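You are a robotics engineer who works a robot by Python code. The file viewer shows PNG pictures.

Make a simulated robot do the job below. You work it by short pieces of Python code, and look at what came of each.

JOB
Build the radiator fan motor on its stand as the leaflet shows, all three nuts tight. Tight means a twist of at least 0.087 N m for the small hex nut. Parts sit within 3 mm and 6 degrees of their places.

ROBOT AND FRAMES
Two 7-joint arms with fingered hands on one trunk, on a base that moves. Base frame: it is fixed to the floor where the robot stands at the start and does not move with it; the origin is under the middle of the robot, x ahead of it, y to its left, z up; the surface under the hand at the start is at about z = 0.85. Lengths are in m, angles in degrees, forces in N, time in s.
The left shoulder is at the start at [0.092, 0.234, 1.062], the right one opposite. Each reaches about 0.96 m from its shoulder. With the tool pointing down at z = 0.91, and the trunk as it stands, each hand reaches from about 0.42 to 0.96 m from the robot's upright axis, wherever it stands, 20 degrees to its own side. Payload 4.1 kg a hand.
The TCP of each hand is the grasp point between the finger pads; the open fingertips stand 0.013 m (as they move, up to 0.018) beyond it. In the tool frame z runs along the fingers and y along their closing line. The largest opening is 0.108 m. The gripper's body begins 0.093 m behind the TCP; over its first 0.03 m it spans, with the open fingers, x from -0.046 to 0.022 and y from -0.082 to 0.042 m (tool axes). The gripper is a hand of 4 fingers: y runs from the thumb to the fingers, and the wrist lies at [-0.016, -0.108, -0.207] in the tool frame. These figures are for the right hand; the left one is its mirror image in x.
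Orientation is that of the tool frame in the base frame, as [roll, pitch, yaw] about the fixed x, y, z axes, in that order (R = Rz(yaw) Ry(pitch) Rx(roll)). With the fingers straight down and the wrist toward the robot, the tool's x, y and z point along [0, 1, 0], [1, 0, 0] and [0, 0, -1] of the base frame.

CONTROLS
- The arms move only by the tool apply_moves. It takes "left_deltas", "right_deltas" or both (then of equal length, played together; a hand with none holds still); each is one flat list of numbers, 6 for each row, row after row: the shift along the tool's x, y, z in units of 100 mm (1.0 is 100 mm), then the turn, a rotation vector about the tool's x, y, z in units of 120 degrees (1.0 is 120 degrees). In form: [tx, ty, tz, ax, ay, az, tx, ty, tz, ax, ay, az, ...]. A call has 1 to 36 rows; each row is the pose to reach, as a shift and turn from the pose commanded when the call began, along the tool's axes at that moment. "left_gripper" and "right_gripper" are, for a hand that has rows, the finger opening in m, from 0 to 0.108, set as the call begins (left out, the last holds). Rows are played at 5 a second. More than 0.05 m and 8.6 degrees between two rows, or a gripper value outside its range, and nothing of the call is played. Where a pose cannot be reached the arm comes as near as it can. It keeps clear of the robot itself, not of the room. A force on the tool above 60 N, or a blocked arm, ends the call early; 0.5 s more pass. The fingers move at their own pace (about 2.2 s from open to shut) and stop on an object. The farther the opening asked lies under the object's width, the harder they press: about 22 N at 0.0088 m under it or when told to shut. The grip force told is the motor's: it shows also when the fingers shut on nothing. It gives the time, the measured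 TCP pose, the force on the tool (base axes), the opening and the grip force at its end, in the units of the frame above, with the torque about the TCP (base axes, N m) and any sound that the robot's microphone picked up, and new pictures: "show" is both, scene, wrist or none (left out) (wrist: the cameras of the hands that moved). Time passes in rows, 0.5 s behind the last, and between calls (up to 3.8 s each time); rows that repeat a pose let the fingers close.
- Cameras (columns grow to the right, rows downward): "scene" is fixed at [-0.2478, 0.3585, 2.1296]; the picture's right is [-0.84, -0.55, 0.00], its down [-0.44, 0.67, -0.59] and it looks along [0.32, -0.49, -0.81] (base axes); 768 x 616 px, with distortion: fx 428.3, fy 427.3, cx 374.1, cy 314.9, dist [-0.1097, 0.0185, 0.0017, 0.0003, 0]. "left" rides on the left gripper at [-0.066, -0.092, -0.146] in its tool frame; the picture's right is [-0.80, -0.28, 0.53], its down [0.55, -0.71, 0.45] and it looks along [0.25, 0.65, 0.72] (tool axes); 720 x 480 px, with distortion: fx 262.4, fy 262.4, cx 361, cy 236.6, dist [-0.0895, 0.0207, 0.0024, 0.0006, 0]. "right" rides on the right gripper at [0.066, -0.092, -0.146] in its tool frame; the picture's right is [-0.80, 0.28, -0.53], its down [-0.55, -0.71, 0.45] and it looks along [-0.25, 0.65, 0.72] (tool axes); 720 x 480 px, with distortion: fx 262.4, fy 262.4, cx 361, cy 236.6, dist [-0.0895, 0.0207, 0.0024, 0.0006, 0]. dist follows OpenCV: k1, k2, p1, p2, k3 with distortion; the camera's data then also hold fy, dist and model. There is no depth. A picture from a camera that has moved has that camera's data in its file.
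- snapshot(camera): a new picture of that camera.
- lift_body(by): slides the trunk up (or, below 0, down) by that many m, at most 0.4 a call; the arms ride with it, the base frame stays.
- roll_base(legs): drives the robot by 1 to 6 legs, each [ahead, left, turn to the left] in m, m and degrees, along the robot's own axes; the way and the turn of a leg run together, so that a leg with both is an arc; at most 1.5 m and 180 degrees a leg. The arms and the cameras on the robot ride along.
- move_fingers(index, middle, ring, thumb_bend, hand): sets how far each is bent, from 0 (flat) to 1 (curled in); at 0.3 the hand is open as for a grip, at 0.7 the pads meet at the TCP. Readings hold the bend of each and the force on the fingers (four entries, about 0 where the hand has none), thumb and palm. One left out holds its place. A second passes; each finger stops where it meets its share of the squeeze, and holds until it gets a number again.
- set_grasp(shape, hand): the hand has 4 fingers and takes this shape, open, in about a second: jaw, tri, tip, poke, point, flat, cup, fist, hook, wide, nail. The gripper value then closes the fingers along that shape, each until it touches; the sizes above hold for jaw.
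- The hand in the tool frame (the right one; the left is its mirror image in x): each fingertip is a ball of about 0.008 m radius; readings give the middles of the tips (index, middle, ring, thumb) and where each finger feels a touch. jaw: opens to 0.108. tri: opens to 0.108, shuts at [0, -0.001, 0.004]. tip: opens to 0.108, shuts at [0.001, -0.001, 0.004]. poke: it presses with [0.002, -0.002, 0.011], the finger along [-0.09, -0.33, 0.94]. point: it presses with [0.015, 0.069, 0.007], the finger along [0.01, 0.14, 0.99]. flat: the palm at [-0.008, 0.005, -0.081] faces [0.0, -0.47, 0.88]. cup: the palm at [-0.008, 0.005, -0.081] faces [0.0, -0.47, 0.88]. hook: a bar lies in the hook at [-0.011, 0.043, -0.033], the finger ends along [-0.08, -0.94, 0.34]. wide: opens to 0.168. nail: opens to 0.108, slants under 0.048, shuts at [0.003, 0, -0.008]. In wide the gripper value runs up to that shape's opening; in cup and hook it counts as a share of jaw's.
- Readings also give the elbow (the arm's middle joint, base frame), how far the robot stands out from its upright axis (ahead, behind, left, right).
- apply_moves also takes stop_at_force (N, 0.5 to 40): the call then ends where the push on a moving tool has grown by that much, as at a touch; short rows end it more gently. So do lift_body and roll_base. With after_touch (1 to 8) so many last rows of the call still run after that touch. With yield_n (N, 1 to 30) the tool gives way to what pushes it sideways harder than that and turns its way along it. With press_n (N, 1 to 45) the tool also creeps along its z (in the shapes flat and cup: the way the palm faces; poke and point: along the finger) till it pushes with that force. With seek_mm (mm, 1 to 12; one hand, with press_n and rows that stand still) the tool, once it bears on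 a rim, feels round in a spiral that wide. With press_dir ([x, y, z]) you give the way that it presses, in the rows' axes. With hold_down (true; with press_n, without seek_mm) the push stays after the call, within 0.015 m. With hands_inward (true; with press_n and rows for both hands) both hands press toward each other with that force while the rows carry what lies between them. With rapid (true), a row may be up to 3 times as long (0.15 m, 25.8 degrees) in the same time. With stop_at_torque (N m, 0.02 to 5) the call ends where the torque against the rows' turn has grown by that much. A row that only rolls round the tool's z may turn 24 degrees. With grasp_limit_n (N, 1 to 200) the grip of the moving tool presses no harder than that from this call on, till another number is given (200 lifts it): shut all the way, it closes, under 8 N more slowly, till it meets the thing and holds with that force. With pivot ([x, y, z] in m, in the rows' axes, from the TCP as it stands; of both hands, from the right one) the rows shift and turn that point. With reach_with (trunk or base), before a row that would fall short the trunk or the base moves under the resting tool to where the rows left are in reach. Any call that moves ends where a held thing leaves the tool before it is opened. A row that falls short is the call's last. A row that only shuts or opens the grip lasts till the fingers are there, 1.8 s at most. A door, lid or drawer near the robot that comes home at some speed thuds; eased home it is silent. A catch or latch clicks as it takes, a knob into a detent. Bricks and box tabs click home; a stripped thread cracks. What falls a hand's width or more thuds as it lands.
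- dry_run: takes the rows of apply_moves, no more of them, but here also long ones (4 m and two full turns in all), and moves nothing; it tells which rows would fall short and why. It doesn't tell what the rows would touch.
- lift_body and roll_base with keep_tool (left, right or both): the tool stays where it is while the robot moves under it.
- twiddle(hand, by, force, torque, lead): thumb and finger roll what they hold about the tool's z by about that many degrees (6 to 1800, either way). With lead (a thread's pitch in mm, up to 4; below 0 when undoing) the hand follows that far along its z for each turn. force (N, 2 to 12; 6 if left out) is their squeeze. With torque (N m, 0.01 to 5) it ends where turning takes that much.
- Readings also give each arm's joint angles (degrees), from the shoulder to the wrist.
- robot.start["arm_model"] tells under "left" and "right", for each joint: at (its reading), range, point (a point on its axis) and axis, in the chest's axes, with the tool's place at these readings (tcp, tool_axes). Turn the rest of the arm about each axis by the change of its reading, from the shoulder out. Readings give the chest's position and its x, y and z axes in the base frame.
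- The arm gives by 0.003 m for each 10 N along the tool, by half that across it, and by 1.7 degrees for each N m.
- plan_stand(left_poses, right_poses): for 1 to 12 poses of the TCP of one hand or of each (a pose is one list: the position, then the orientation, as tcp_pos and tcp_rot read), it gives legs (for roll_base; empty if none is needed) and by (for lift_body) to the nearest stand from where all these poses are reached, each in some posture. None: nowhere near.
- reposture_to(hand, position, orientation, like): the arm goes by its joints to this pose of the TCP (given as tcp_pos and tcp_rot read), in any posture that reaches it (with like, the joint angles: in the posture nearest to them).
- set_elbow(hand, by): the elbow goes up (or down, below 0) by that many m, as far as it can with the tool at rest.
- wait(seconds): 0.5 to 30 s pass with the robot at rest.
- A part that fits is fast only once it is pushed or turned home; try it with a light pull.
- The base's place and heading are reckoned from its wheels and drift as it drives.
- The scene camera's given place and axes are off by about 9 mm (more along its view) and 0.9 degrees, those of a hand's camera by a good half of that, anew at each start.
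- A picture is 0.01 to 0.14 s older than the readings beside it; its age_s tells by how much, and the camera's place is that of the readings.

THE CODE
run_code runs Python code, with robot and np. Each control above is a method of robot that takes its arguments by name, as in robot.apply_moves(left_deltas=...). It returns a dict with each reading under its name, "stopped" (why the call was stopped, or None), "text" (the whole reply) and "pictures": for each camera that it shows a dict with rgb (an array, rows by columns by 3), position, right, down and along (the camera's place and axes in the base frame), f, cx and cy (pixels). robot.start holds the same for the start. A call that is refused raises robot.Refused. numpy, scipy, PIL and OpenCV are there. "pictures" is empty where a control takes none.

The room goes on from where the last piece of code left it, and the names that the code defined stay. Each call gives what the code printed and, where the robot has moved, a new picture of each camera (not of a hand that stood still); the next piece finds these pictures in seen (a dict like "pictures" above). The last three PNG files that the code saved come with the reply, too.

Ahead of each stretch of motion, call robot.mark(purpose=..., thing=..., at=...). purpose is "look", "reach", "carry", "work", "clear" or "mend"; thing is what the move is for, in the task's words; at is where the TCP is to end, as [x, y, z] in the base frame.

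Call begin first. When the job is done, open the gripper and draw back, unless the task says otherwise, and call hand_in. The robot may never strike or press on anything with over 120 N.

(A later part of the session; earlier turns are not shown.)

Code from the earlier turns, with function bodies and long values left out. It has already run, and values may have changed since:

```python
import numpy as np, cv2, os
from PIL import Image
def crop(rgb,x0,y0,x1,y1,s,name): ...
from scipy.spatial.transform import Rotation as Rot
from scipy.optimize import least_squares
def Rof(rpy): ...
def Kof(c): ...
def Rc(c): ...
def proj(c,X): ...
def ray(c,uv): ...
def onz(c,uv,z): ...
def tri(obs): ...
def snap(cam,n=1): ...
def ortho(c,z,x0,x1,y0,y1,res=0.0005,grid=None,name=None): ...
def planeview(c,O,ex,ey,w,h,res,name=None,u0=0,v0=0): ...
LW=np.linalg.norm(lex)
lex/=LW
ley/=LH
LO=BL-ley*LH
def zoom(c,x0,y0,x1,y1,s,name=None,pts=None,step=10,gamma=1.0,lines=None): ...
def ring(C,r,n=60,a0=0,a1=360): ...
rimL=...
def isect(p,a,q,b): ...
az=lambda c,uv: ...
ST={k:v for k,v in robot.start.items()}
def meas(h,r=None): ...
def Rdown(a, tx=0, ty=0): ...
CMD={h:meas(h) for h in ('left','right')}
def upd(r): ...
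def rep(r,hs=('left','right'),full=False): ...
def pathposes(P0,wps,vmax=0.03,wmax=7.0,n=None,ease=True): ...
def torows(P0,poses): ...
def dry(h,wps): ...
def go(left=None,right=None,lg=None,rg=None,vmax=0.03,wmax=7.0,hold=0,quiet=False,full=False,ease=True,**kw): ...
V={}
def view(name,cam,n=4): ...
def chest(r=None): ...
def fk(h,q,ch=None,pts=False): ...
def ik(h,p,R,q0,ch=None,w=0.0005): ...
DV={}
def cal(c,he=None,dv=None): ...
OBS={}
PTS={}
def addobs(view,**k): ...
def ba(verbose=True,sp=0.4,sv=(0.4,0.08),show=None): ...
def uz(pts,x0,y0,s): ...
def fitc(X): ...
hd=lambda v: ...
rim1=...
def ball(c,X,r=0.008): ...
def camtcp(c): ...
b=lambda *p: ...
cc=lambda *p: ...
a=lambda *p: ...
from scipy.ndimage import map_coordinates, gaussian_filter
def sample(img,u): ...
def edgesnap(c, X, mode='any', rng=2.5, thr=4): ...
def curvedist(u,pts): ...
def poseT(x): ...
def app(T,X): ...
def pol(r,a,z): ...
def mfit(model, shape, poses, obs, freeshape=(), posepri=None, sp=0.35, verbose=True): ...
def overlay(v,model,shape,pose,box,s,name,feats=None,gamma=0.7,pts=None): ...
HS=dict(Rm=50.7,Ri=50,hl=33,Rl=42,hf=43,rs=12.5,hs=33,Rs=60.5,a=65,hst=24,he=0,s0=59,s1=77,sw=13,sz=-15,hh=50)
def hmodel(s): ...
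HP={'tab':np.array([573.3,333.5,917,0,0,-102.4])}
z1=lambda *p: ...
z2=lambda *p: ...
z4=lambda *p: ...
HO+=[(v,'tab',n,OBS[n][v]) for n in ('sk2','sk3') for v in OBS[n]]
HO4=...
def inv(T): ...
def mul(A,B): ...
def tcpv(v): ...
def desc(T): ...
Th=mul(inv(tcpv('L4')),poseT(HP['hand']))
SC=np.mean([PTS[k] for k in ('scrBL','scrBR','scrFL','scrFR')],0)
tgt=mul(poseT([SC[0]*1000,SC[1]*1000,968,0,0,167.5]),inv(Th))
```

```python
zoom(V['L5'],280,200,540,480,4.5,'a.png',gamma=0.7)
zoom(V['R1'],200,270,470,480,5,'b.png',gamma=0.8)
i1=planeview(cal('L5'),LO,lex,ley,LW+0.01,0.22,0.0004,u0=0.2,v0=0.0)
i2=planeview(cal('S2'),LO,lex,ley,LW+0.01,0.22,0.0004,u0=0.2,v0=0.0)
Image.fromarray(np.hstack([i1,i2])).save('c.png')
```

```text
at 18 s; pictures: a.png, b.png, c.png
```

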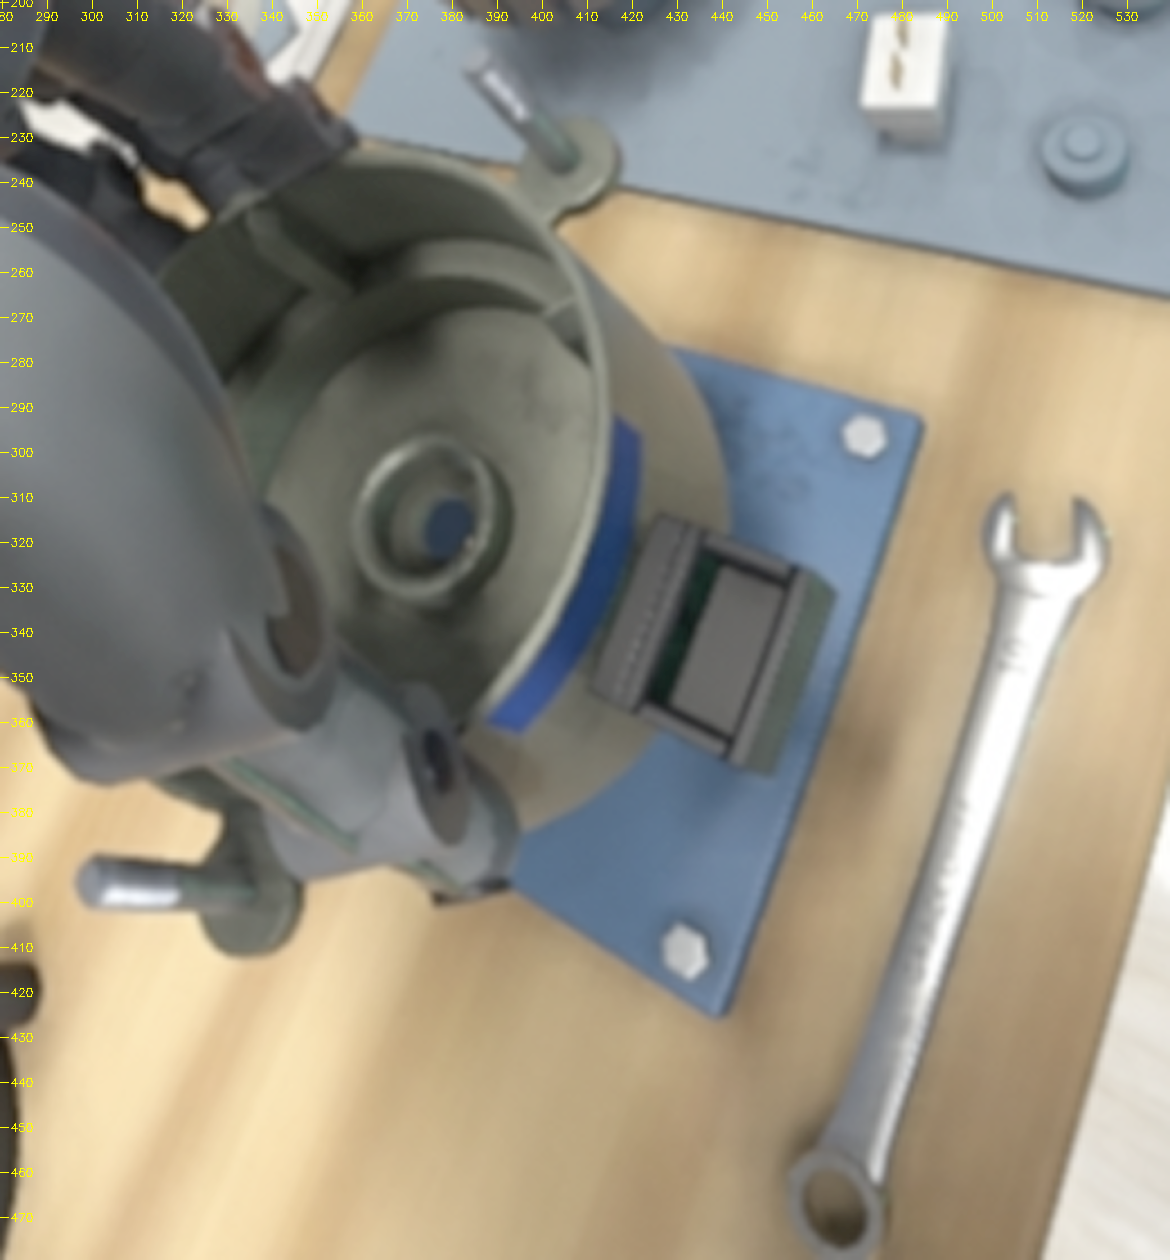

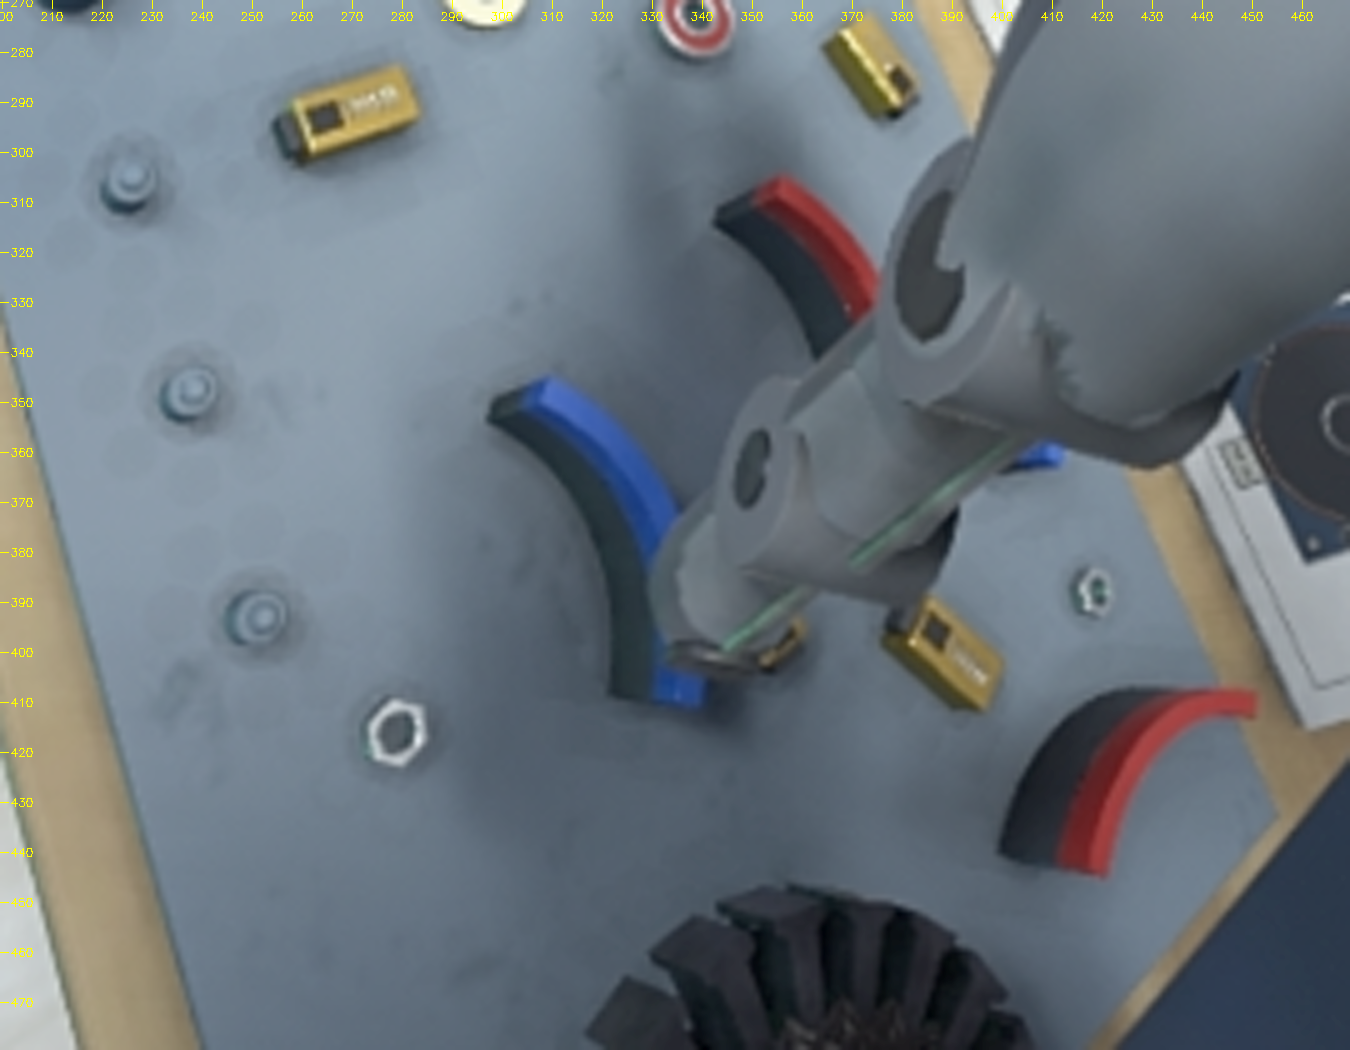

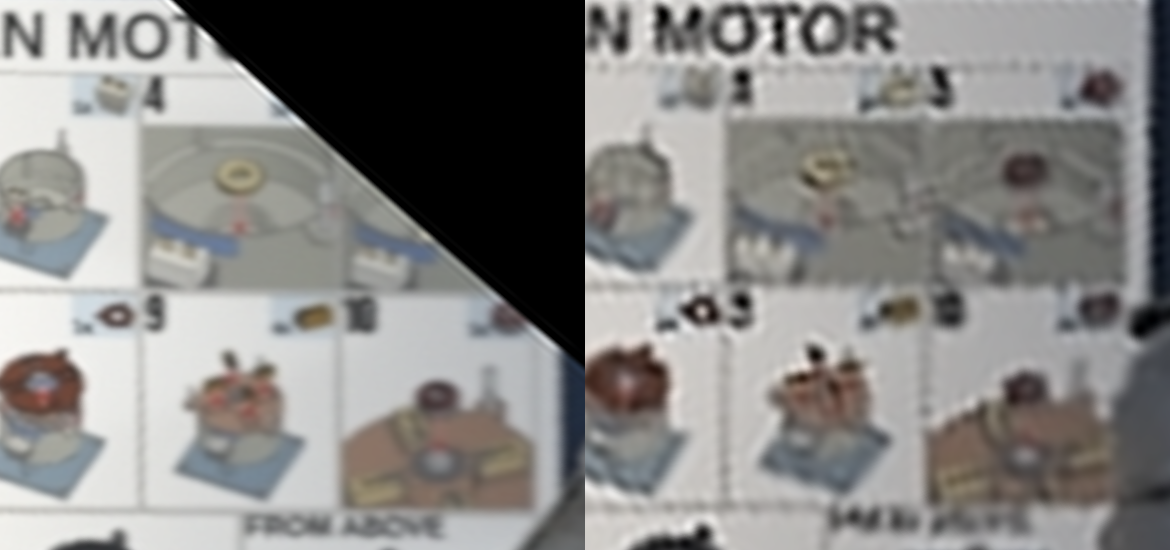

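```python
def pick(view,x0,y0,s,**k): addobs(view,**{n:uz([p],x0,y0,s)[0] for n,p in k.items()})
pick('R1',145,0,6.5,scrFL=(317,539),scrFR=(411,908),scrBR=(887,939),postF=(446,620),postBR=(744,772),plFL=(265,521),plFR=(366,959),plBR=(925,983),matFL=(140,1132),shaft=(1271,1052),wr1=(175,940),wr2=(243,928))
pick('R1',155,140,5.5,peg1=(228,243),brgB=(274,431),peg3=(331,664),peg4=(394,907),nutB=(569,469),wash=(779,694),brgA=(1013,731),con1=(384,207),con2=(455,197),con3=(504,289),con4=(426,303),br1w=(606,843),br2w=(1237,802),leafBL=(1040,122))
pick('R1',200,270,5,peg5=(195,385),peg6=(263,616),nutC=(397,732),nutA=(1097,591),matBR=(1281,815),br3w=(936,631))
pick('L5',355,90,6,peg1=(995,851),brgB=(1054,594),peg3=(1110,402),peg4=(1155,215),peg5=(1191,66),nutB=(744,577),wash=(684,352),brgA=(499,283),con1=(797,803),con2=(698,801),con3=(714,679),con4=(812,679),br1w=(940,227),br2w=(361,187),matFL=(1139,1058),shaft=(181,340))
pick('L5',280,200,4.5,scrFR=(864,436),scrFL=(686,951),plFR=(923,418),plFL=(722,1019),ringsp=(835,1203))
pick('S0',210,280,8,brgB=(393,754),nutB=(337,676),nutC=(747,469),shaft=(152,486),matFL=(300,916),matBR=(704,72))
pick('L0',490,280,6,plFR=(957,630),plBR=(609,76))
pick('R0',0,220,4,br2w=(728,468),br3w=(876,908))
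del OBS['leafBL']['R1'];del OBS['sk1'],OBS['sk4'],OBS['seat']
ba()
```

```text
left [-0.67 -0.07 -3.6   0.17 -0.17  0.32] +- [0.84 0.83 2.13 0.14 0.15 0.13]
right [ 0.35  1.07  2.39  0.17 -0.23 -0.2 ] +- [1.29 1.39 2.15 0.21 0.18 0.13]
scene [ 5.51 -3.61 -5.89 -0.   -0.11 -0.37] +- [5.05 5.06 4.55 0.19 0.22 0.16]
L0 23 rms 0.16 [-0.06 -0.02  0.18 -0.02  0.02 -0.02] []
L1 19 rms 0.17 [ 0.34 -0.16 -0.35  0.02 -0.03  0.04] []
L2 15 rms 0.11 [-0.3   0.18  0.1  -0.    0.   -0.04] []
L5 21 rms 0.18 [-0.03  0.02  0.13  0.02  0.01 -0.  ] []
R0 7 rms 0.12 [ 0.05  0.01  0.11 -0.   -0.01 -0.05] []
R1 28 rms 0.17 [-0.03 -0.02 -0.16 -0.02  0.01  0.06] []
S0 23 rms 0.25 [0.] []
scrBL [0.6155 0.1899 0.8641] [1.1 0.7 4.1]
scrBR [0.5924 0.0867 0.8643] [0.7 0.7 2.4]
scrFR [0.4972 0.1083 0.8641] [0.5 0.6 2.3]
scrFL [0.5203 0.2113 0.8628] [0.5 0.4 2.3]
postBL [0.5776 0.178  0.8916] [0.7 0.7 3.5]
postBR [0.5642 0.1146 0.8878] [0.6 0.6 2.3]
postF [0.5214 0.1569 0.8887] [0.5 0.5 2.3]
studA [0.6236 0.2991 0.9437] [0.9 0.8 2.7]
studB [0.5147 0.3234 0.9424] [0.5 0.8 2.8]
covear [0.6958 0.2783 0.8693] [1.6 0.9 3.5]
cov2 [0.7097 0.3868 0.8706] [1.8 1.9 3.6]
cov0 [0.7878 0.3202 0.8708] [2.5 1.4 3.6]
bpR [0.7786 0.0732 0.8711] [2.8 1.8 4.3]
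bpL [0.8028 0.1807 0.871 ] [2.5 1.  3.5]
bpB [0.8751 0.1079 0.8713] [3.  1.4 3.4]
plBL [0.6257 0.1961 0.8591] [1.2 0.6 4.2]
plFL [0.5139 0.2214 0.8577] [0.5 0.4 2.4]
ringsp [0.4898 0.2424 0.8587] [0.5 0.5 2.5]
covboss [0.7275 0.3281 0.8813] [2.  1.4 3.5]
leafBL [0.6954 0.0452 0.8565] [1.  0.9 2.5]
wash [ 0.5133 -0.0837  0.8637] [0.8 0.8 2.2]
brgA [ 0.5572 -0.1159  0.8662] [0.8 0.9 2.2]
nutA [ 0.5656 -0.2889  0.865 ] [1.1 1.  2.6]
matBR [ 0.5777 -0.3669  0.8621] [1.3 1.3 2.7]
hole [0.5751 0.336  0.8672] [0.7 1.6 4.2]
sk2 [0.5696 0.2572 0.9101] [0.9 1.1 6.1]
sk3 [0.5457 0.2636 0.9046] [0.5 1.2 5.7]
plFR [0.4869 0.1018 0.8589] [0.5 0.6 2.3]
plBR [0.5986 0.0767 0.86  ] [0.8 0.7 2.4]
matFL [0.4377 0.0732 0.8576] [0.5 0.7 2.3]
shaft [ 0.573  -0.0176  0.9552] [0.8 0.8 2.2]
peg1 [0.4563 0.0443 0.8708] [0.6 0.7 2.2]
brgB [0.4462 0.     0.876 ] [0.6 0.8 2.2]
peg3 [ 0.4366 -0.0438  0.871 ] [0.7 0.8 2.2]
peg4 [ 0.4266 -0.0875  0.8708] [0.7 0.9 2.3]
nutB [ 0.4985 -0.0209  0.8638] [0.7 0.8 2.2]
con1 [0.4841 0.0392 0.8801] [0.6 0.7 2.2]
con2 [0.4994 0.0381 0.8804] [0.6 0.7 2.2]
con3 [0.4981 0.0141 0.881 ] [0.7 0.7 2.2]
con4 [0.4822 0.0155 0.8804] [0.6 0.7 2.2]
br1w [ 0.4627 -0.0952  0.8721] [0.8 0.9 2.3]
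br2w [ 0.5974 -0.159   0.8716] [0.9 0.9 2.3]
peg5 [ 0.4181 -0.1263  0.8708] [0.8 0.9 2.3]
nutC [ 0.4199 -0.199   0.8591] [1.4 1.7 5.7]
br3w [ 0.5172 -0.2589  0.873 ] [1.  1.  2.4]
at 18 s; pictures: none, as the robot has not moved
```

```python
z5=lambda *p:uz(p,280,200,4.5);zr=lambda *p:uz(p,145,0,6.5)
T5=mul(tcpv('L5'),Th);HP['h5']=np.r_[T5[0]*1000,0,0,167.5]
HO5=[('L5','h5','rim',z5((165,270),(230,207),(400,160),(460,172),(520,215),(565,280),(592,350),(604,420),(598,500),(578,575),(545,645),(500,700))),
('L5','h5','seat',z5((435,442),(478,465),(488,510),(465,565),(415,592),(375,572),(360,520),(385,465))),('L5','h5','studA',z5((476,62))[0]),('L5','h5','studB',z5((90,880))[0]),('L5','h5','earA',z5((567,167))[0]),('L5','h5','earB',z5((246,897))[0]),
('L5','h5','wall',z5((400,252),(470,238),(530,250))),('L5','h5','ledge',z5((390,285),(450,276),(510,288))),('L5','h5','floor',z5((330,372),(400,325),(470,308),(520,316))),('L5','h5','hole',z5((450,529))[0]),
('R1','h5','rim',zr((418,100),(420,150),(450,215),(500,270),(560,322),(620,367),(740,425),(800,447),(870,465),(510,57),(570,55),(650,72),(730,105),(810,150),(880,200))),('R1','h5','studA',zr((721,246))[0]),('R1','h5','earA',zr((675,422))[0]),
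('R1','h5','wall',zr((520,232),(600,242),(680,270),(780,322)))]
HS.update(Ro=53,hb=50)
_hm=hmodel
def hmodel2(s):
    M=_hm(s);M['bot']=ring((0,0,-s['hb']),s['Ro'],90);return M
HO5+=[('R1','h5','bot',zr((385,470),(440,545),(520,612),(620,665),(720,700),(800,708),(870,695))),('L5','h5','bot',z5((712,400),(728,470),(735,520),(630,765),(580,805),(530,830)))]
mfit(hmodel2,HS,HP,HO+HO4+HO5,freeshape=[k for k in HS if k not in('s0','Ro')],posepri={'tab':([573,333,917,0,0,-102],[20,20,20,0.1,0.1,10])},verbose=False)
for v,p in (('L4','hand'),('L5','h5')): print(desc(mul(inv(tcpv(v)),poseT(HP[p]))))
print(ST['left_touch'])
SC=np.mean([PTS[k] for k in ('scrBL','scrBR','scrFL','scrFR')],0);print(SC,hd(PTS['scrBL']-PTS['scrFL']),hd(PTS['scrBR']-PTS['scrFR']),hd(PTS['scrFL']-PTS['scrFR'])-90,hd(PTS['scrBL']-PTS['scrBR'])-90)
print(fitc(np.array([PTS[k] for k in ('postBL','postBR','postF')])))
overlay('R1',hmodel2,HS,HP['h5'],(170,0,320,160),6,'a.png')
```

```text
{'Rm': '51.50+-0.10', 'Ri': '50.29+-0.17', 'hl': '31.11+-0.30', 'Rl': '43.01+-0.15', 'hf': '46.66+-0.39', 'rs': '13.49+-0.07', 'hs': '40.47+-0.24', 'Rs': '61.03+-0.11', 'a': '65.00+-0.17', 'hst': '29.49+-0.24', 'he': '-0.25+-0.28', 's1': '76.51+-0.49', 'sw': '12.30+-0.16', 'sz': '-9.69+-1.85', 'hh': '48.48+-0.42', 'hb': '49.99+-0.26'}
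tab [ 574.48  335.17  916.52   -0.02   -0.17 -102.6 ] +- [0.09 0.21 0.42 0.09 0.08 0.08]
hand [ 572.01  334.91  934.11   -0.55    0.66 -102.91] +- [0.09 0.22 0.31 0.17 0.12 0.1 ]
h5 [555.86 148.73 973.31   0.36   0.52 167.2 ] +- [0.13 0.08 0.16 0.11 0.15 0.14]
(array([ 0.011, -0.   , -0.004]), array([ 179.5,    0.5, -131.2]))
(array([ 0.0111, -0.001 , -0.0042]), array([ 179.1,    1.3, -131.2]))
[[-0.0081, 0.0483, -0.0022], [0.0088, 0.0531, 0.0054], [0.0266, 0.0499, 0.0004], [0.0065, -0.0512, -0.0051]]
[0.5564 0.149  0.8638] -12.62850687563382 -12.78031921343996 -12.627175098734895 -12.607469604270676
(array([0.5563, 0.1494, 0.0357]), np.float64(7.494005416219807e-16))
at 18 s; pictures: a.png
```

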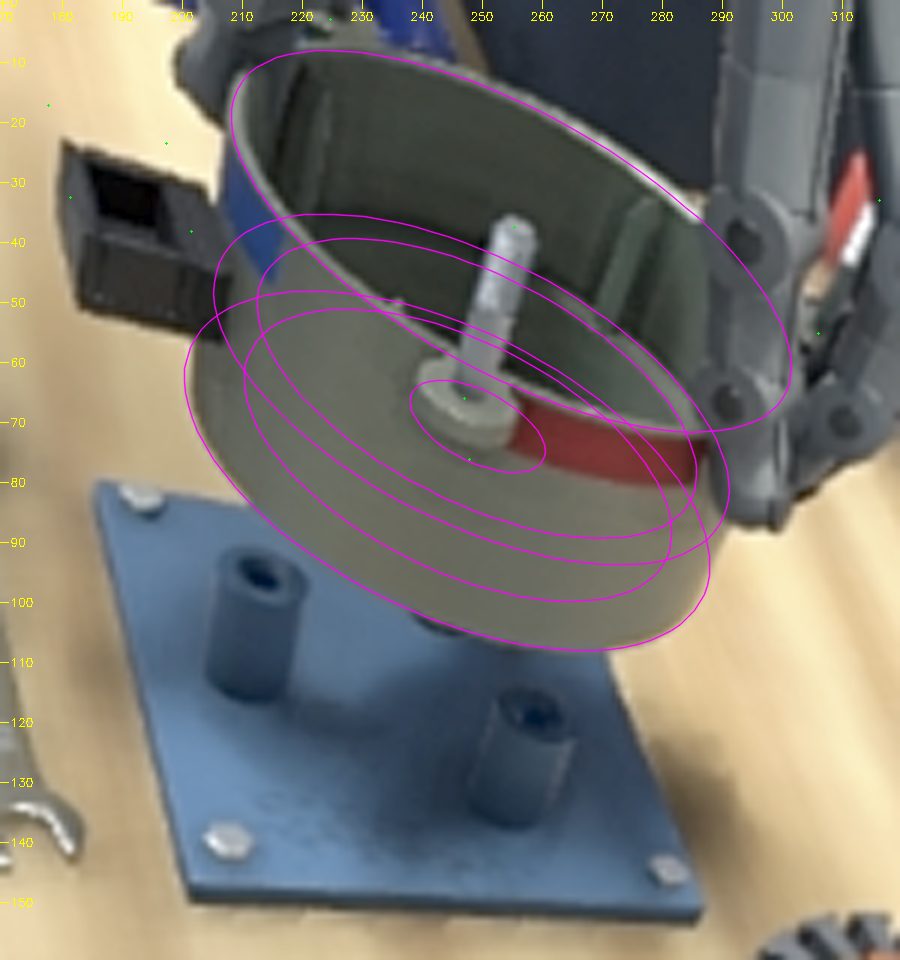

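```python
def corr(h,T,ref=None):
    # command that should give measured pose T, keeping the present offset between command and reading
    m=ref or meas(h);c=CMD[h]
    return T[0]+(c[0]-m[0]),c[1]@m[1].T@T[1]
Th=mul(inv(tcpv('L5')),poseT(HP['h5']))
tg=lambda z:corr('left',mul(poseT([556.35,149.2,z,0,0,167.35]),inv(Th)),tcpv('L5'))
robot.mark(purpose='carry',thing='motor housing',at=list(map(float,tg(938.5)[0])))
r=go(left=[tg(958),tg(935)],vmax=0.004,stop_at_force=7,ease=False,full=True)
print(desc(mul(meas('left'),Th)))
view('L6','left');view('R2','right')
zoom(V['R2'],145,0,345,180,5,'a.png',gamma=0.7)
```

```text
t 20.4 stopped: stopped in row 10 (left hand): the force on the tool changed by as much as was asked; the commanded pose now lies on the row's line, as far along as the tool got
  > left joints allow a turn about the tool's z of: [210.0, -130.0]
  > stopped in row 10 (left hand): the force on the tool changed by as much as was asked; the commanded pose now lies on the row's line, as far along as the tool got
left [0.5488, 0.1412, 0.9337] [178.4, -0.2, 36.0] F [-0.2, 0.8, -1.6] T [-0.1, 0.0, 0.03] open 0.1027 grip 22.3
   tips [[-0.0095, 0.0558, 0.0045], [0.0096, 0.0559, 0.0054], [0.0262, 0.0547, 0.0006], [0.0067, -0.0581, 0.0033]] ff [12.7, 5.9, 2.9, 0.1, 21.3, 0.0] bend [0.32, 0.33, 0.35, 0.33] 
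   q [52.1, 64.4, -49.6, 133.4, 66.9, -61.9, 24.7] elbow [0.3197, 0.5342, 1.084]
   meas-cmd mm [0. 0. 0.] deg [0. 0. 0.]
(array([0.5571, 0.1486, 0.9379]), array([  0. ,   0. , 167.2]))
at 20 s; pictures: scene, left, a.png
```

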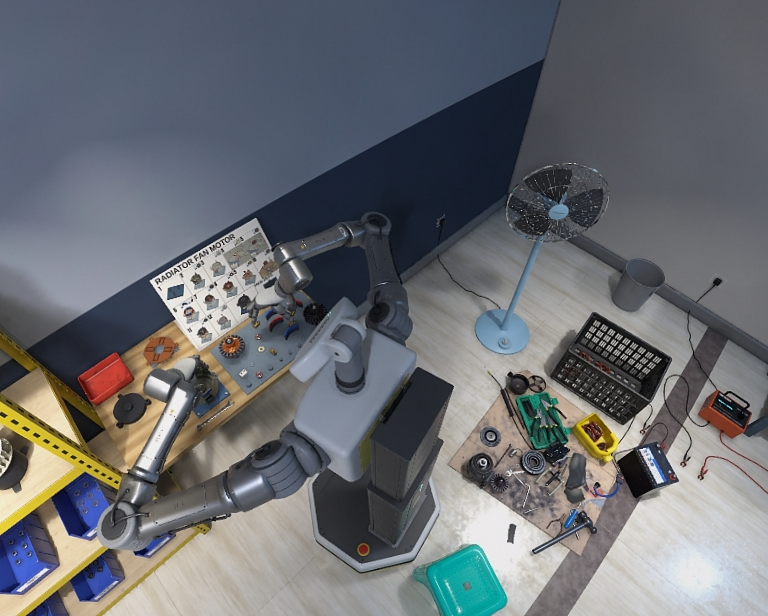

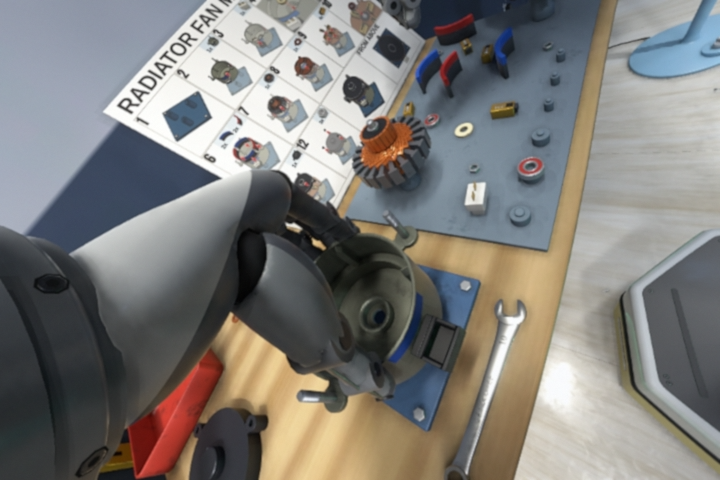

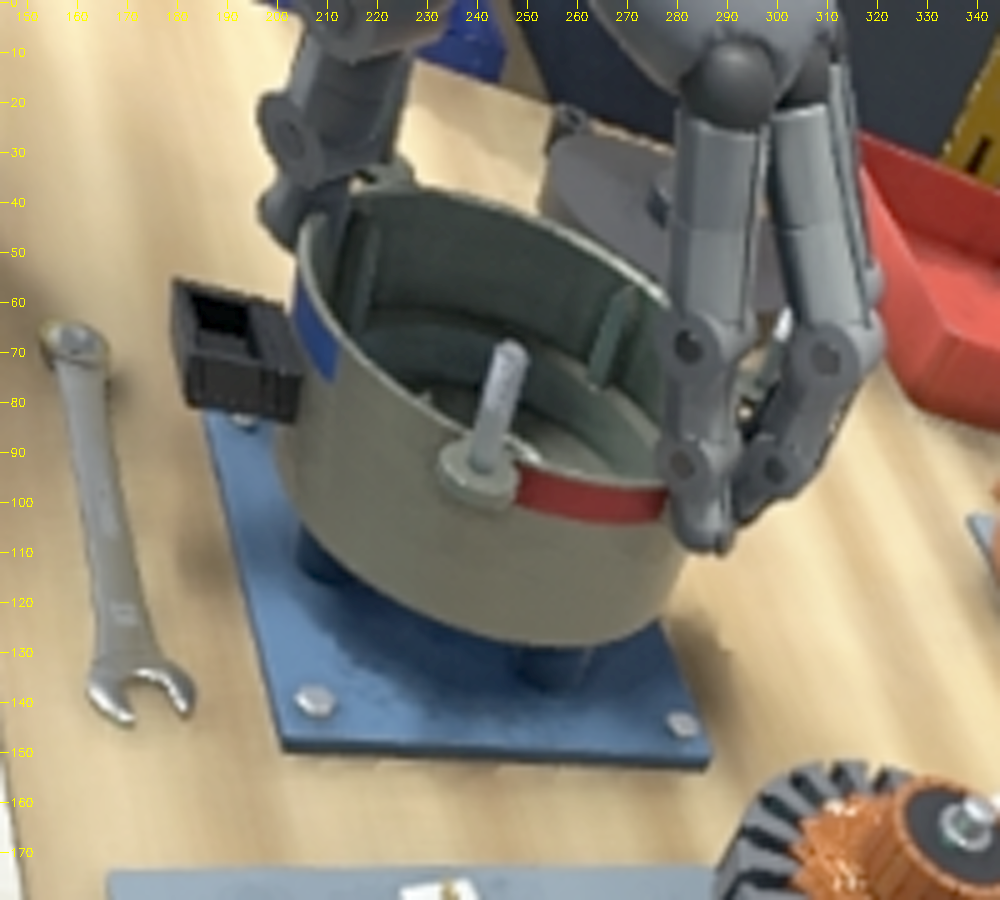

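```python
robot.mark(purpose='work',thing='motor housing',at=list(map(float,CMD['left'][0])))
r=go(left=[CMD['left']],hold=4,press_n=10,full=True)
print(r['left_mean force'],desc(mul(meas('left'),Th)))
view('L7','left');view('R3','right')
zoom(V['R3'],145,0,345,180,5,'a.png',gamma=0.7)
zoom(V['L7'],280,200,540,480,4.5,'b.png',gamma=0.7)
```

```text
t 21.9 stopped: None
  > left joints allow a turn about the tool's z of: [210.0, -130.0]
left [0.5484, 0.1424, 0.9337] [177.9, -0.4, 36.1] F [0.2, 2.0, 6.2] T [-0.23, -0.12, -0.01] open 0.1029 grip 21.5
   tips [[-0.0095, 0.0558, 0.0045], [0.0102, 0.0571, 0.0048], [0.0273, 0.0554, -0.0002], [0.0067, -0.0581, 0.0033]] ff [13.0, 5.4, 2.7, 0.0, 20.8, 0.1] bend [0.32, 0.33, 0.35, 0.33] 
   q [51.7, 64.4, -49.6, 133.3, 66.4, -61.5, 24.6] elbow [0.3192, 0.5367, 1.0818]
   meas-cmd mm [0. 0. 0.] deg [0. 0. 0.]
[0.9, 1.12, 4.38] (array([0.5566, 0.1499, 0.9379]), array([  0.2,   0.5, 167.3]))
at 22 s; pictures: scene, a.png, b.png
```

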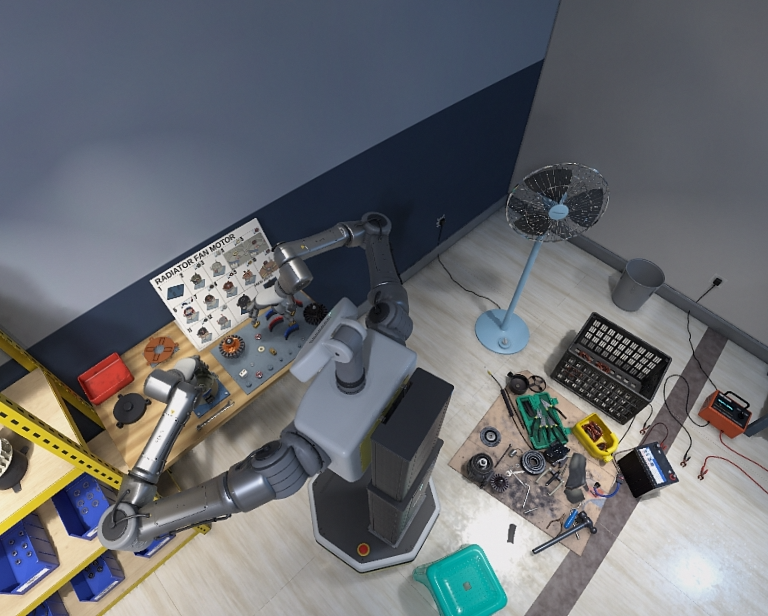

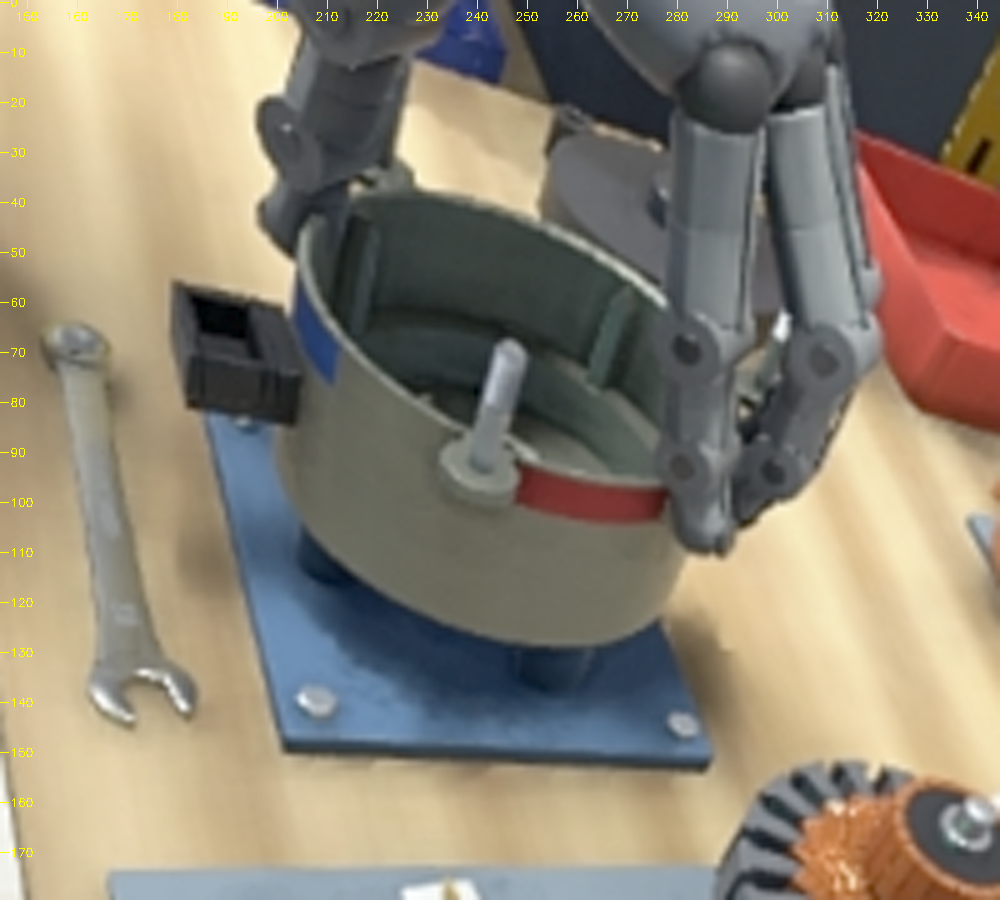

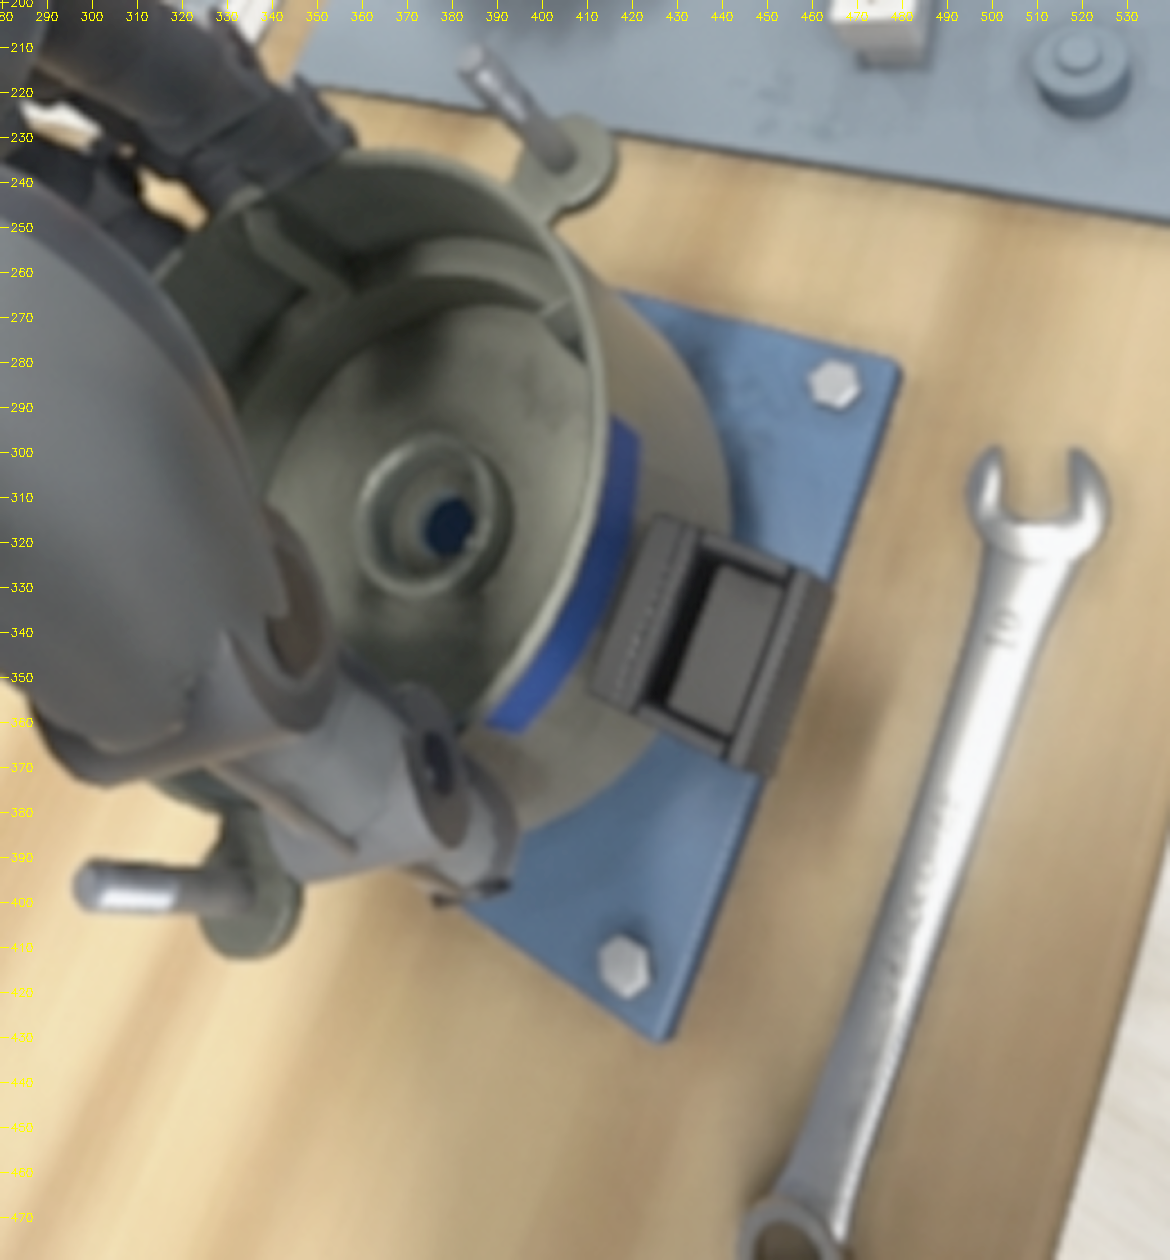

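```python
zoom(V['R3'],170,45,220,95,14,'a.png',gamma=0.5)
zoom(V['L7'],400,305,475,380,11,'b.png',gamma=0.6)
i1=zoom(V['R3'],215,168,255,210,14,gamma=1.3);i2=zoom(V['L7'],455,175,495,217,14,gamma=1.3)
Image.fromarray(np.hstack([i1,i2])).save('c.png')
```

```text
at 22 s; pictures: a.png, b.png, c.png
```

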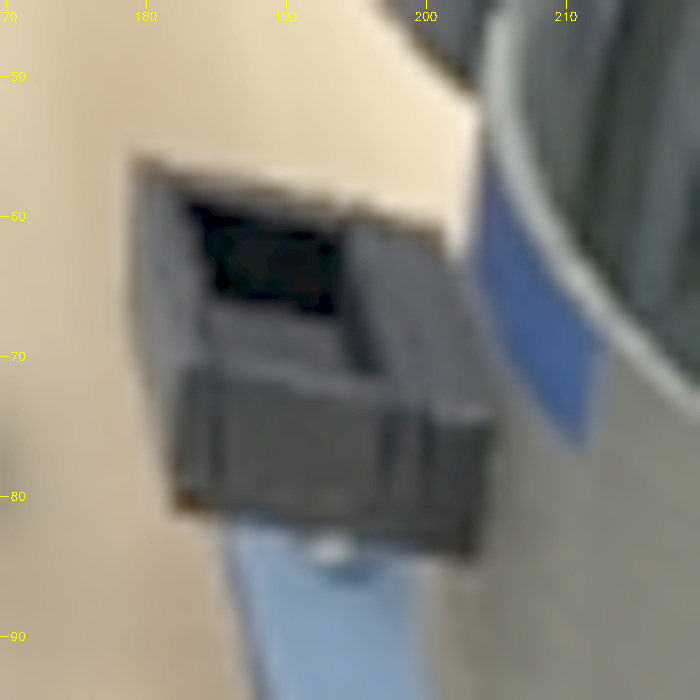

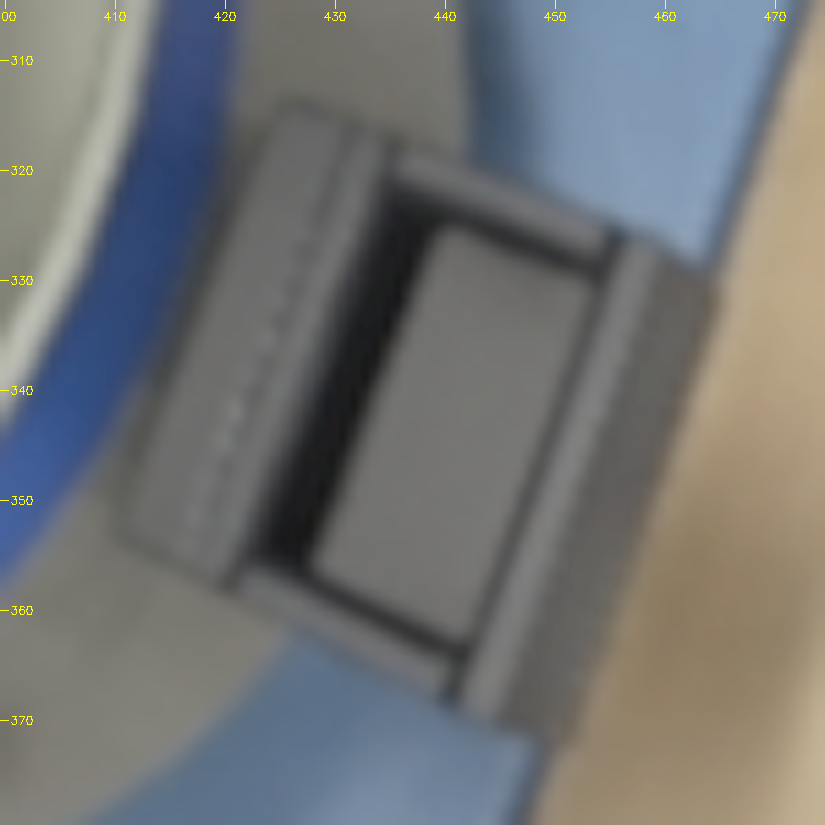

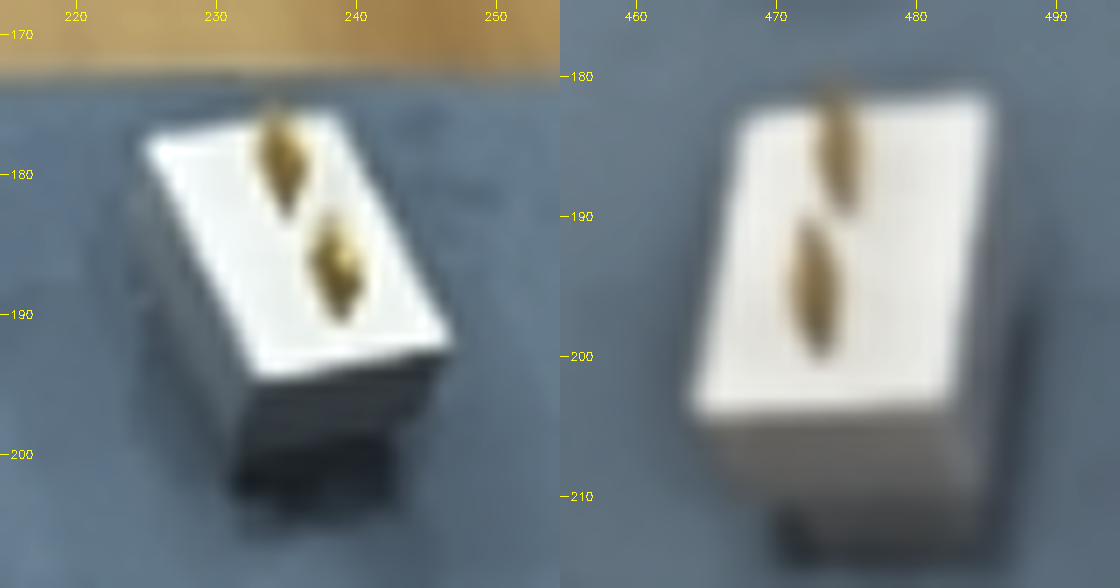

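```python
pick('R3',170,45,14,soFL=(133,157),soFR=(186,368),soFRb=(173,512),soBR=(492,420),soBL=(445,232),siFL=(188,203),siBL=(338,228),siBR=(383,380))
pick('L7',400,305,11,soFL=(493,724),soFR=(660,243),soFRb=(722,292),soBR=(287,100),soBL=(112,533),siFL=(466,657),siBL=(250,557),siBR=(388,180))
pick('L7',280,200,4.5,scrFR=(833,384),scrFL=(624,966),plFR=(902,368),plFL=(667,1043),peg1=(1078,52))
pick('L7',455,175,14,con1=(948-560,401),con2=(692-560,415),con3=(745-560,110),con4=(990-560,96))
for n,o in OBS.items():
    if 'R1' in o: o['R3']=o['R1']
for n in OBS:
    if n in('soFL','soFR','soFRb','soBR','soBL','siFL','siBL','siBR'): pass
    elif 'R3' in OBS[n] and n not in('scrFR','scrBR','plFR','plBR','matFL','shaft','peg1','brgB','wash'): del OBS[n]['R3']
V['R3']['tcp']=V['R1']['tcp']
ba(verbose=False,show=('so','si','con'))
HC=np.array([0.5564,0.1492]);U=np.array([np.cos(np.radians(-12.65)),np.sin(np.radians(-12.65))]);Vv=np.array([-U[1],U[0]])
def uv_(p): return np.round(np.r_[(p[:2]-HC)@U,(p[:2]-HC)@Vv,p[2]]*1000,1)
def W(u,v,z): return np.r_[HC+(u*U+v*Vv)/1000,z/1000]
for n in ('soFL','soFR','soFRb','soBR','soBL','siFL','siBL','siBR'): print(n,uv_(PTS[n]))
def zdrop(v,X,uv):
    f=least_squares(lambda z:proj(cal(v),X-[0,0,z[0]/1000])-uv,[10.]);return f.x,f.fun
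print(zdrop('R3',PTS['con3'],uz([(425,415)],215,168,14)[0]),zdrop('R3',PTS['con4'],uz([(243,455)],215,168,14)[0]),zdrop('L7',PTS['con2'],uz([(737-560,503)],455,175,14)[0]))
cc=np.mean([PTS['con%d'%i] for i in (1,2,3,4)],0);print(cc,hd(PTS['con1']+PTS['con2']-PTS['con3']-PTS['con4']),np.linalg.norm(PTS['con1']+PTS['con2']-PTS['con3']-PTS['con4'])/2,np.linalg.norm(PTS['con1']-PTS['con2']-PTS['con3']+PTS['con4'])/2)
dry('left',[((0.548,0.142,0.99),Rdown(-54)),((0.491,0.027,0.93),Rdown(-94)),((0.491,0.027,0.875),Rdown(-94)),(W(-69,0,960),Rdown(-102.6)),(W(-69,0,925),Rdown(-102.6))])
```

```text
left [-0.78  0.43 -3.77  0.23 -0.15  0.39] +- [0.75 0.75 2.12 0.13 0.14 0.12]
right [ 0.51  0.44  2.89  0.09 -0.28 -0.23] +- [1.25 1.25 2.12 0.19 0.17 0.12]
scene [ 5.17 -3.59 -5.23  0.02 -0.11 -0.4 ] +- [5.02 5.05 4.51 0.19 0.22 0.15]
con1 [0.4841 0.039  0.88  ] [0.5 0.6 2.2]
con2 [0.4996 0.038  0.8801] [0.6 0.6 2.2]
con3 [0.4981 0.0139 0.8808] [0.6 0.7 2.2]
con4 [0.4823 0.0154 0.8802] [0.6 0.7 2.2]
soFL [0.4867 0.1779 0.9229] [0.5 0.5 2.2]
soFR [0.4813 0.1531 0.9229] [0.5 0.5 2.2]
soFRb [0.4813 0.1531 0.91  ] [0.5 0.5 2.2]
soBR [0.5025 0.1483 0.9235] [0.5 0.5 2.2]
soBL [0.5089 0.1729 0.9224] [0.5 0.5 2.2]
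siFL [0.4892 0.175  0.9212] [0.5 0.5 2.2]
siBL [0.5007 0.1726 0.9224] [0.5 0.5 2.2]
siBR [0.4958 0.1521 0.9239] [0.5 0.5 2.2]
soFL [-74.3  12.7 922.9]
soFR [-74.1 -12.6 922.9]
soFRb [-74.2 -12.7 910. ]
soBR [-52.4 -12.6 923.5]
soBL [-51.6  12.8 922.4]
siFL [-71.2  10.5 921.2]
siBL [-59.4  10.6 922.4]
siBR [-59.8 -10.5 923.9]
(array([10.4602]), array([-0.1288, -0.0496])) (array([10.4967]), array([-0.8788, -0.279 ])) (array([10.4837]), array([ 0.1091, -0.0515]))
[0.491  0.0266 0.8803] 85.9882055400231 0.023899920779137333 0.015700249970436723
every row is in reach
left fingertips at the last pose, as now bent (base frame): [[0.468, 0.111, 0.916], [0.486, 0.106, 0.916], [0.503, 0.104, 0.92], [0.508, 0.219, 0.918]]
at 22 s; pictures: scene
```

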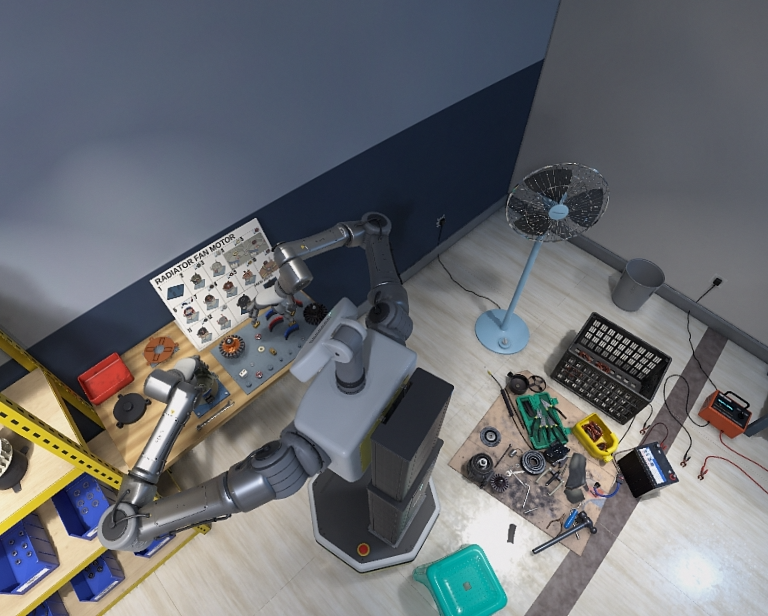

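```python
def go(left=None,right=None,lg=None,rg=None,vmax=0.03,wmax=7.0,hold=0,pre=0,quiet=False,full=False,ease=True,**kw):
    Wp={h:w for h,w in (('left',left),('right',right)) if w is not None}
    N=max(len(pathposes(CMD[h],w,vmax,wmax,ease=ease)) for h,w in Wp.items())
    PP={h:pathposes(CMD[h],w,vmax,wmax,n=N,ease=ease) for h,w in Wp.items()}
    a={h+'_deltas':torows(CMD[h],[CMD[h]]*pre+PP[h]+[PP[h][-1]]*hold) for h in Wp}
    if lg is not None:a['left_gripper']=lg
    if rg is not None:a['right_gripper']=rg
    r=upd(robot.apply_moves(**a,**kw))
    for h in Wp:
        CMD[h]=PP[h][-1]
        if r['stopped'] or 'press_n' in kw or 'yield_n' in kw: CMD[h]=meas(h)
    if not quiet:
        rep(r,tuple(Wp),full)
        for h in Wp: print('   meas-cmd mm',np.round((meas(h)[0]-CMD[h][0])*1000,1),'deg',np.round(np.degrees(Rot.from_matrix(meas(h)[1]@CMD[h][1].T).as_rotvec()),2),'meanF',r.get(h+'_mean force'),'touch',r.get(h+'_touch'))
    return r
def mark(p,t,at): robot.mark(purpose=p,thing=t,at=[round(float(x),4) for x in at])
dry('left',[((0.548,0.142,0.99),Rdown(-54)),((0.491,0.027,0.93),Rdown(-94,0,15)),((0.491,0.027,0.875),Rdown(-94,0,15)),(W(-66,0,960),Rdown(-102.6,0,15)),(W(-66,0,925),Rdown(-102.6,0,15))])
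mark('clear','motor housing',(0.54,0.13,1.0))
p0=CMD['left'][0]
r=go(left=[(p0+[0,0,0.045],Rdown(-54)),((0.54,0.13,1.0),Rdown(-60))],lg=0.128,pre=2,vmax=0.022)
view('L8','left');view('R4','right')
mark('reach','connector',(0.491,0.027,0.878))
r=upd(robot.set_grasp(shape='tip',hand='left')); rep(r,('left',),full=True)
r=go(left=[((0.50,0.07,0.985),Rdown(-82,0,8)),((0.487,0.027,0.925),Rdown(-94,0,15))],lg=0.042,full=True,hold=1)
view('L9','left');view('R5','right')
```

```text
every row is in reach
left fingertips at the last pose, as now bent (base frame): [[0.472, 0.11, 0.914], [0.49, 0.105, 0.918], [0.505, 0.104, 0.927], [0.511, 0.218, 0.92]]
t 25.9 stopped: None
  > left joints allow a turn about the tool's z of: [200.0, -130.0]
left [0.5401, 0.128, 0.9956] [-179.5, 0.0, 30.5] F [0.0, 0.2, 0.0] T [0.02, 0.01, 0.0] open 0.1285 grip 0.0
   meas-cmd mm [ 0.1 -2.  -4.4] deg [0.43 0.25 0.5 ] meanF None touch None
t 26.8 stopped: None
left [0.5402, 0.128, 0.9961] [-179.6, 0.1, 30.1] F [0.9, -0.3, 0.2] T [0.03, 0.0, -0.01] open 0.1014 grip 0.2
   tips [[0.0003, 0.0615, 0.0032], [0.0095, -0.0045, -0.0495], [0.0282, -0.0067, -0.0559], [0.0072, -0.0613, 0.0021]] ff [0.0, 0.0, 0.1, 0.0, 0.0, 0.0] bend [0.3, 0.92, 0.93, 0.31] 
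   q [61.1, 64.6, -46.6, 132.4, 80.9, -66.9, 20.1] elbow [0.341, 0.5248, 1.1227]
t 29.0 stopped: None
  > left joints allow a turn about the tool's z of: [210.0, -80.0]
left [0.4883, 0.0268, 0.9205] [-179.5, -14.2, -4.1] F [-0.3, 0.5, -0.5] T [-0.02, -0.01, -0.02] open 0.0402 grip 0.0
   tips [[0.0004, 0.0278, 0.0043], [0.0083, -0.0036, -0.0511], [0.0269, -0.0069, -0.0607], [0.0016, -0.0291, 0.0039]] ff [0.1, 0.0, 0.0, 0.0, 0.0, 0.0] bend [0.54, 0.93, 0.95, 0.55] 
   q [58.7, 50.7, -57.6, 137.3, 67.2, -63.8, -3.2] elbow [0.3854, 0.4613, 1.0596]
   meas-cmd mm [ 1.3 -0.2 -4.5] deg [0.54 0.76 0.03] meanF None touch None
at 29 s; pictures: scene, left
```

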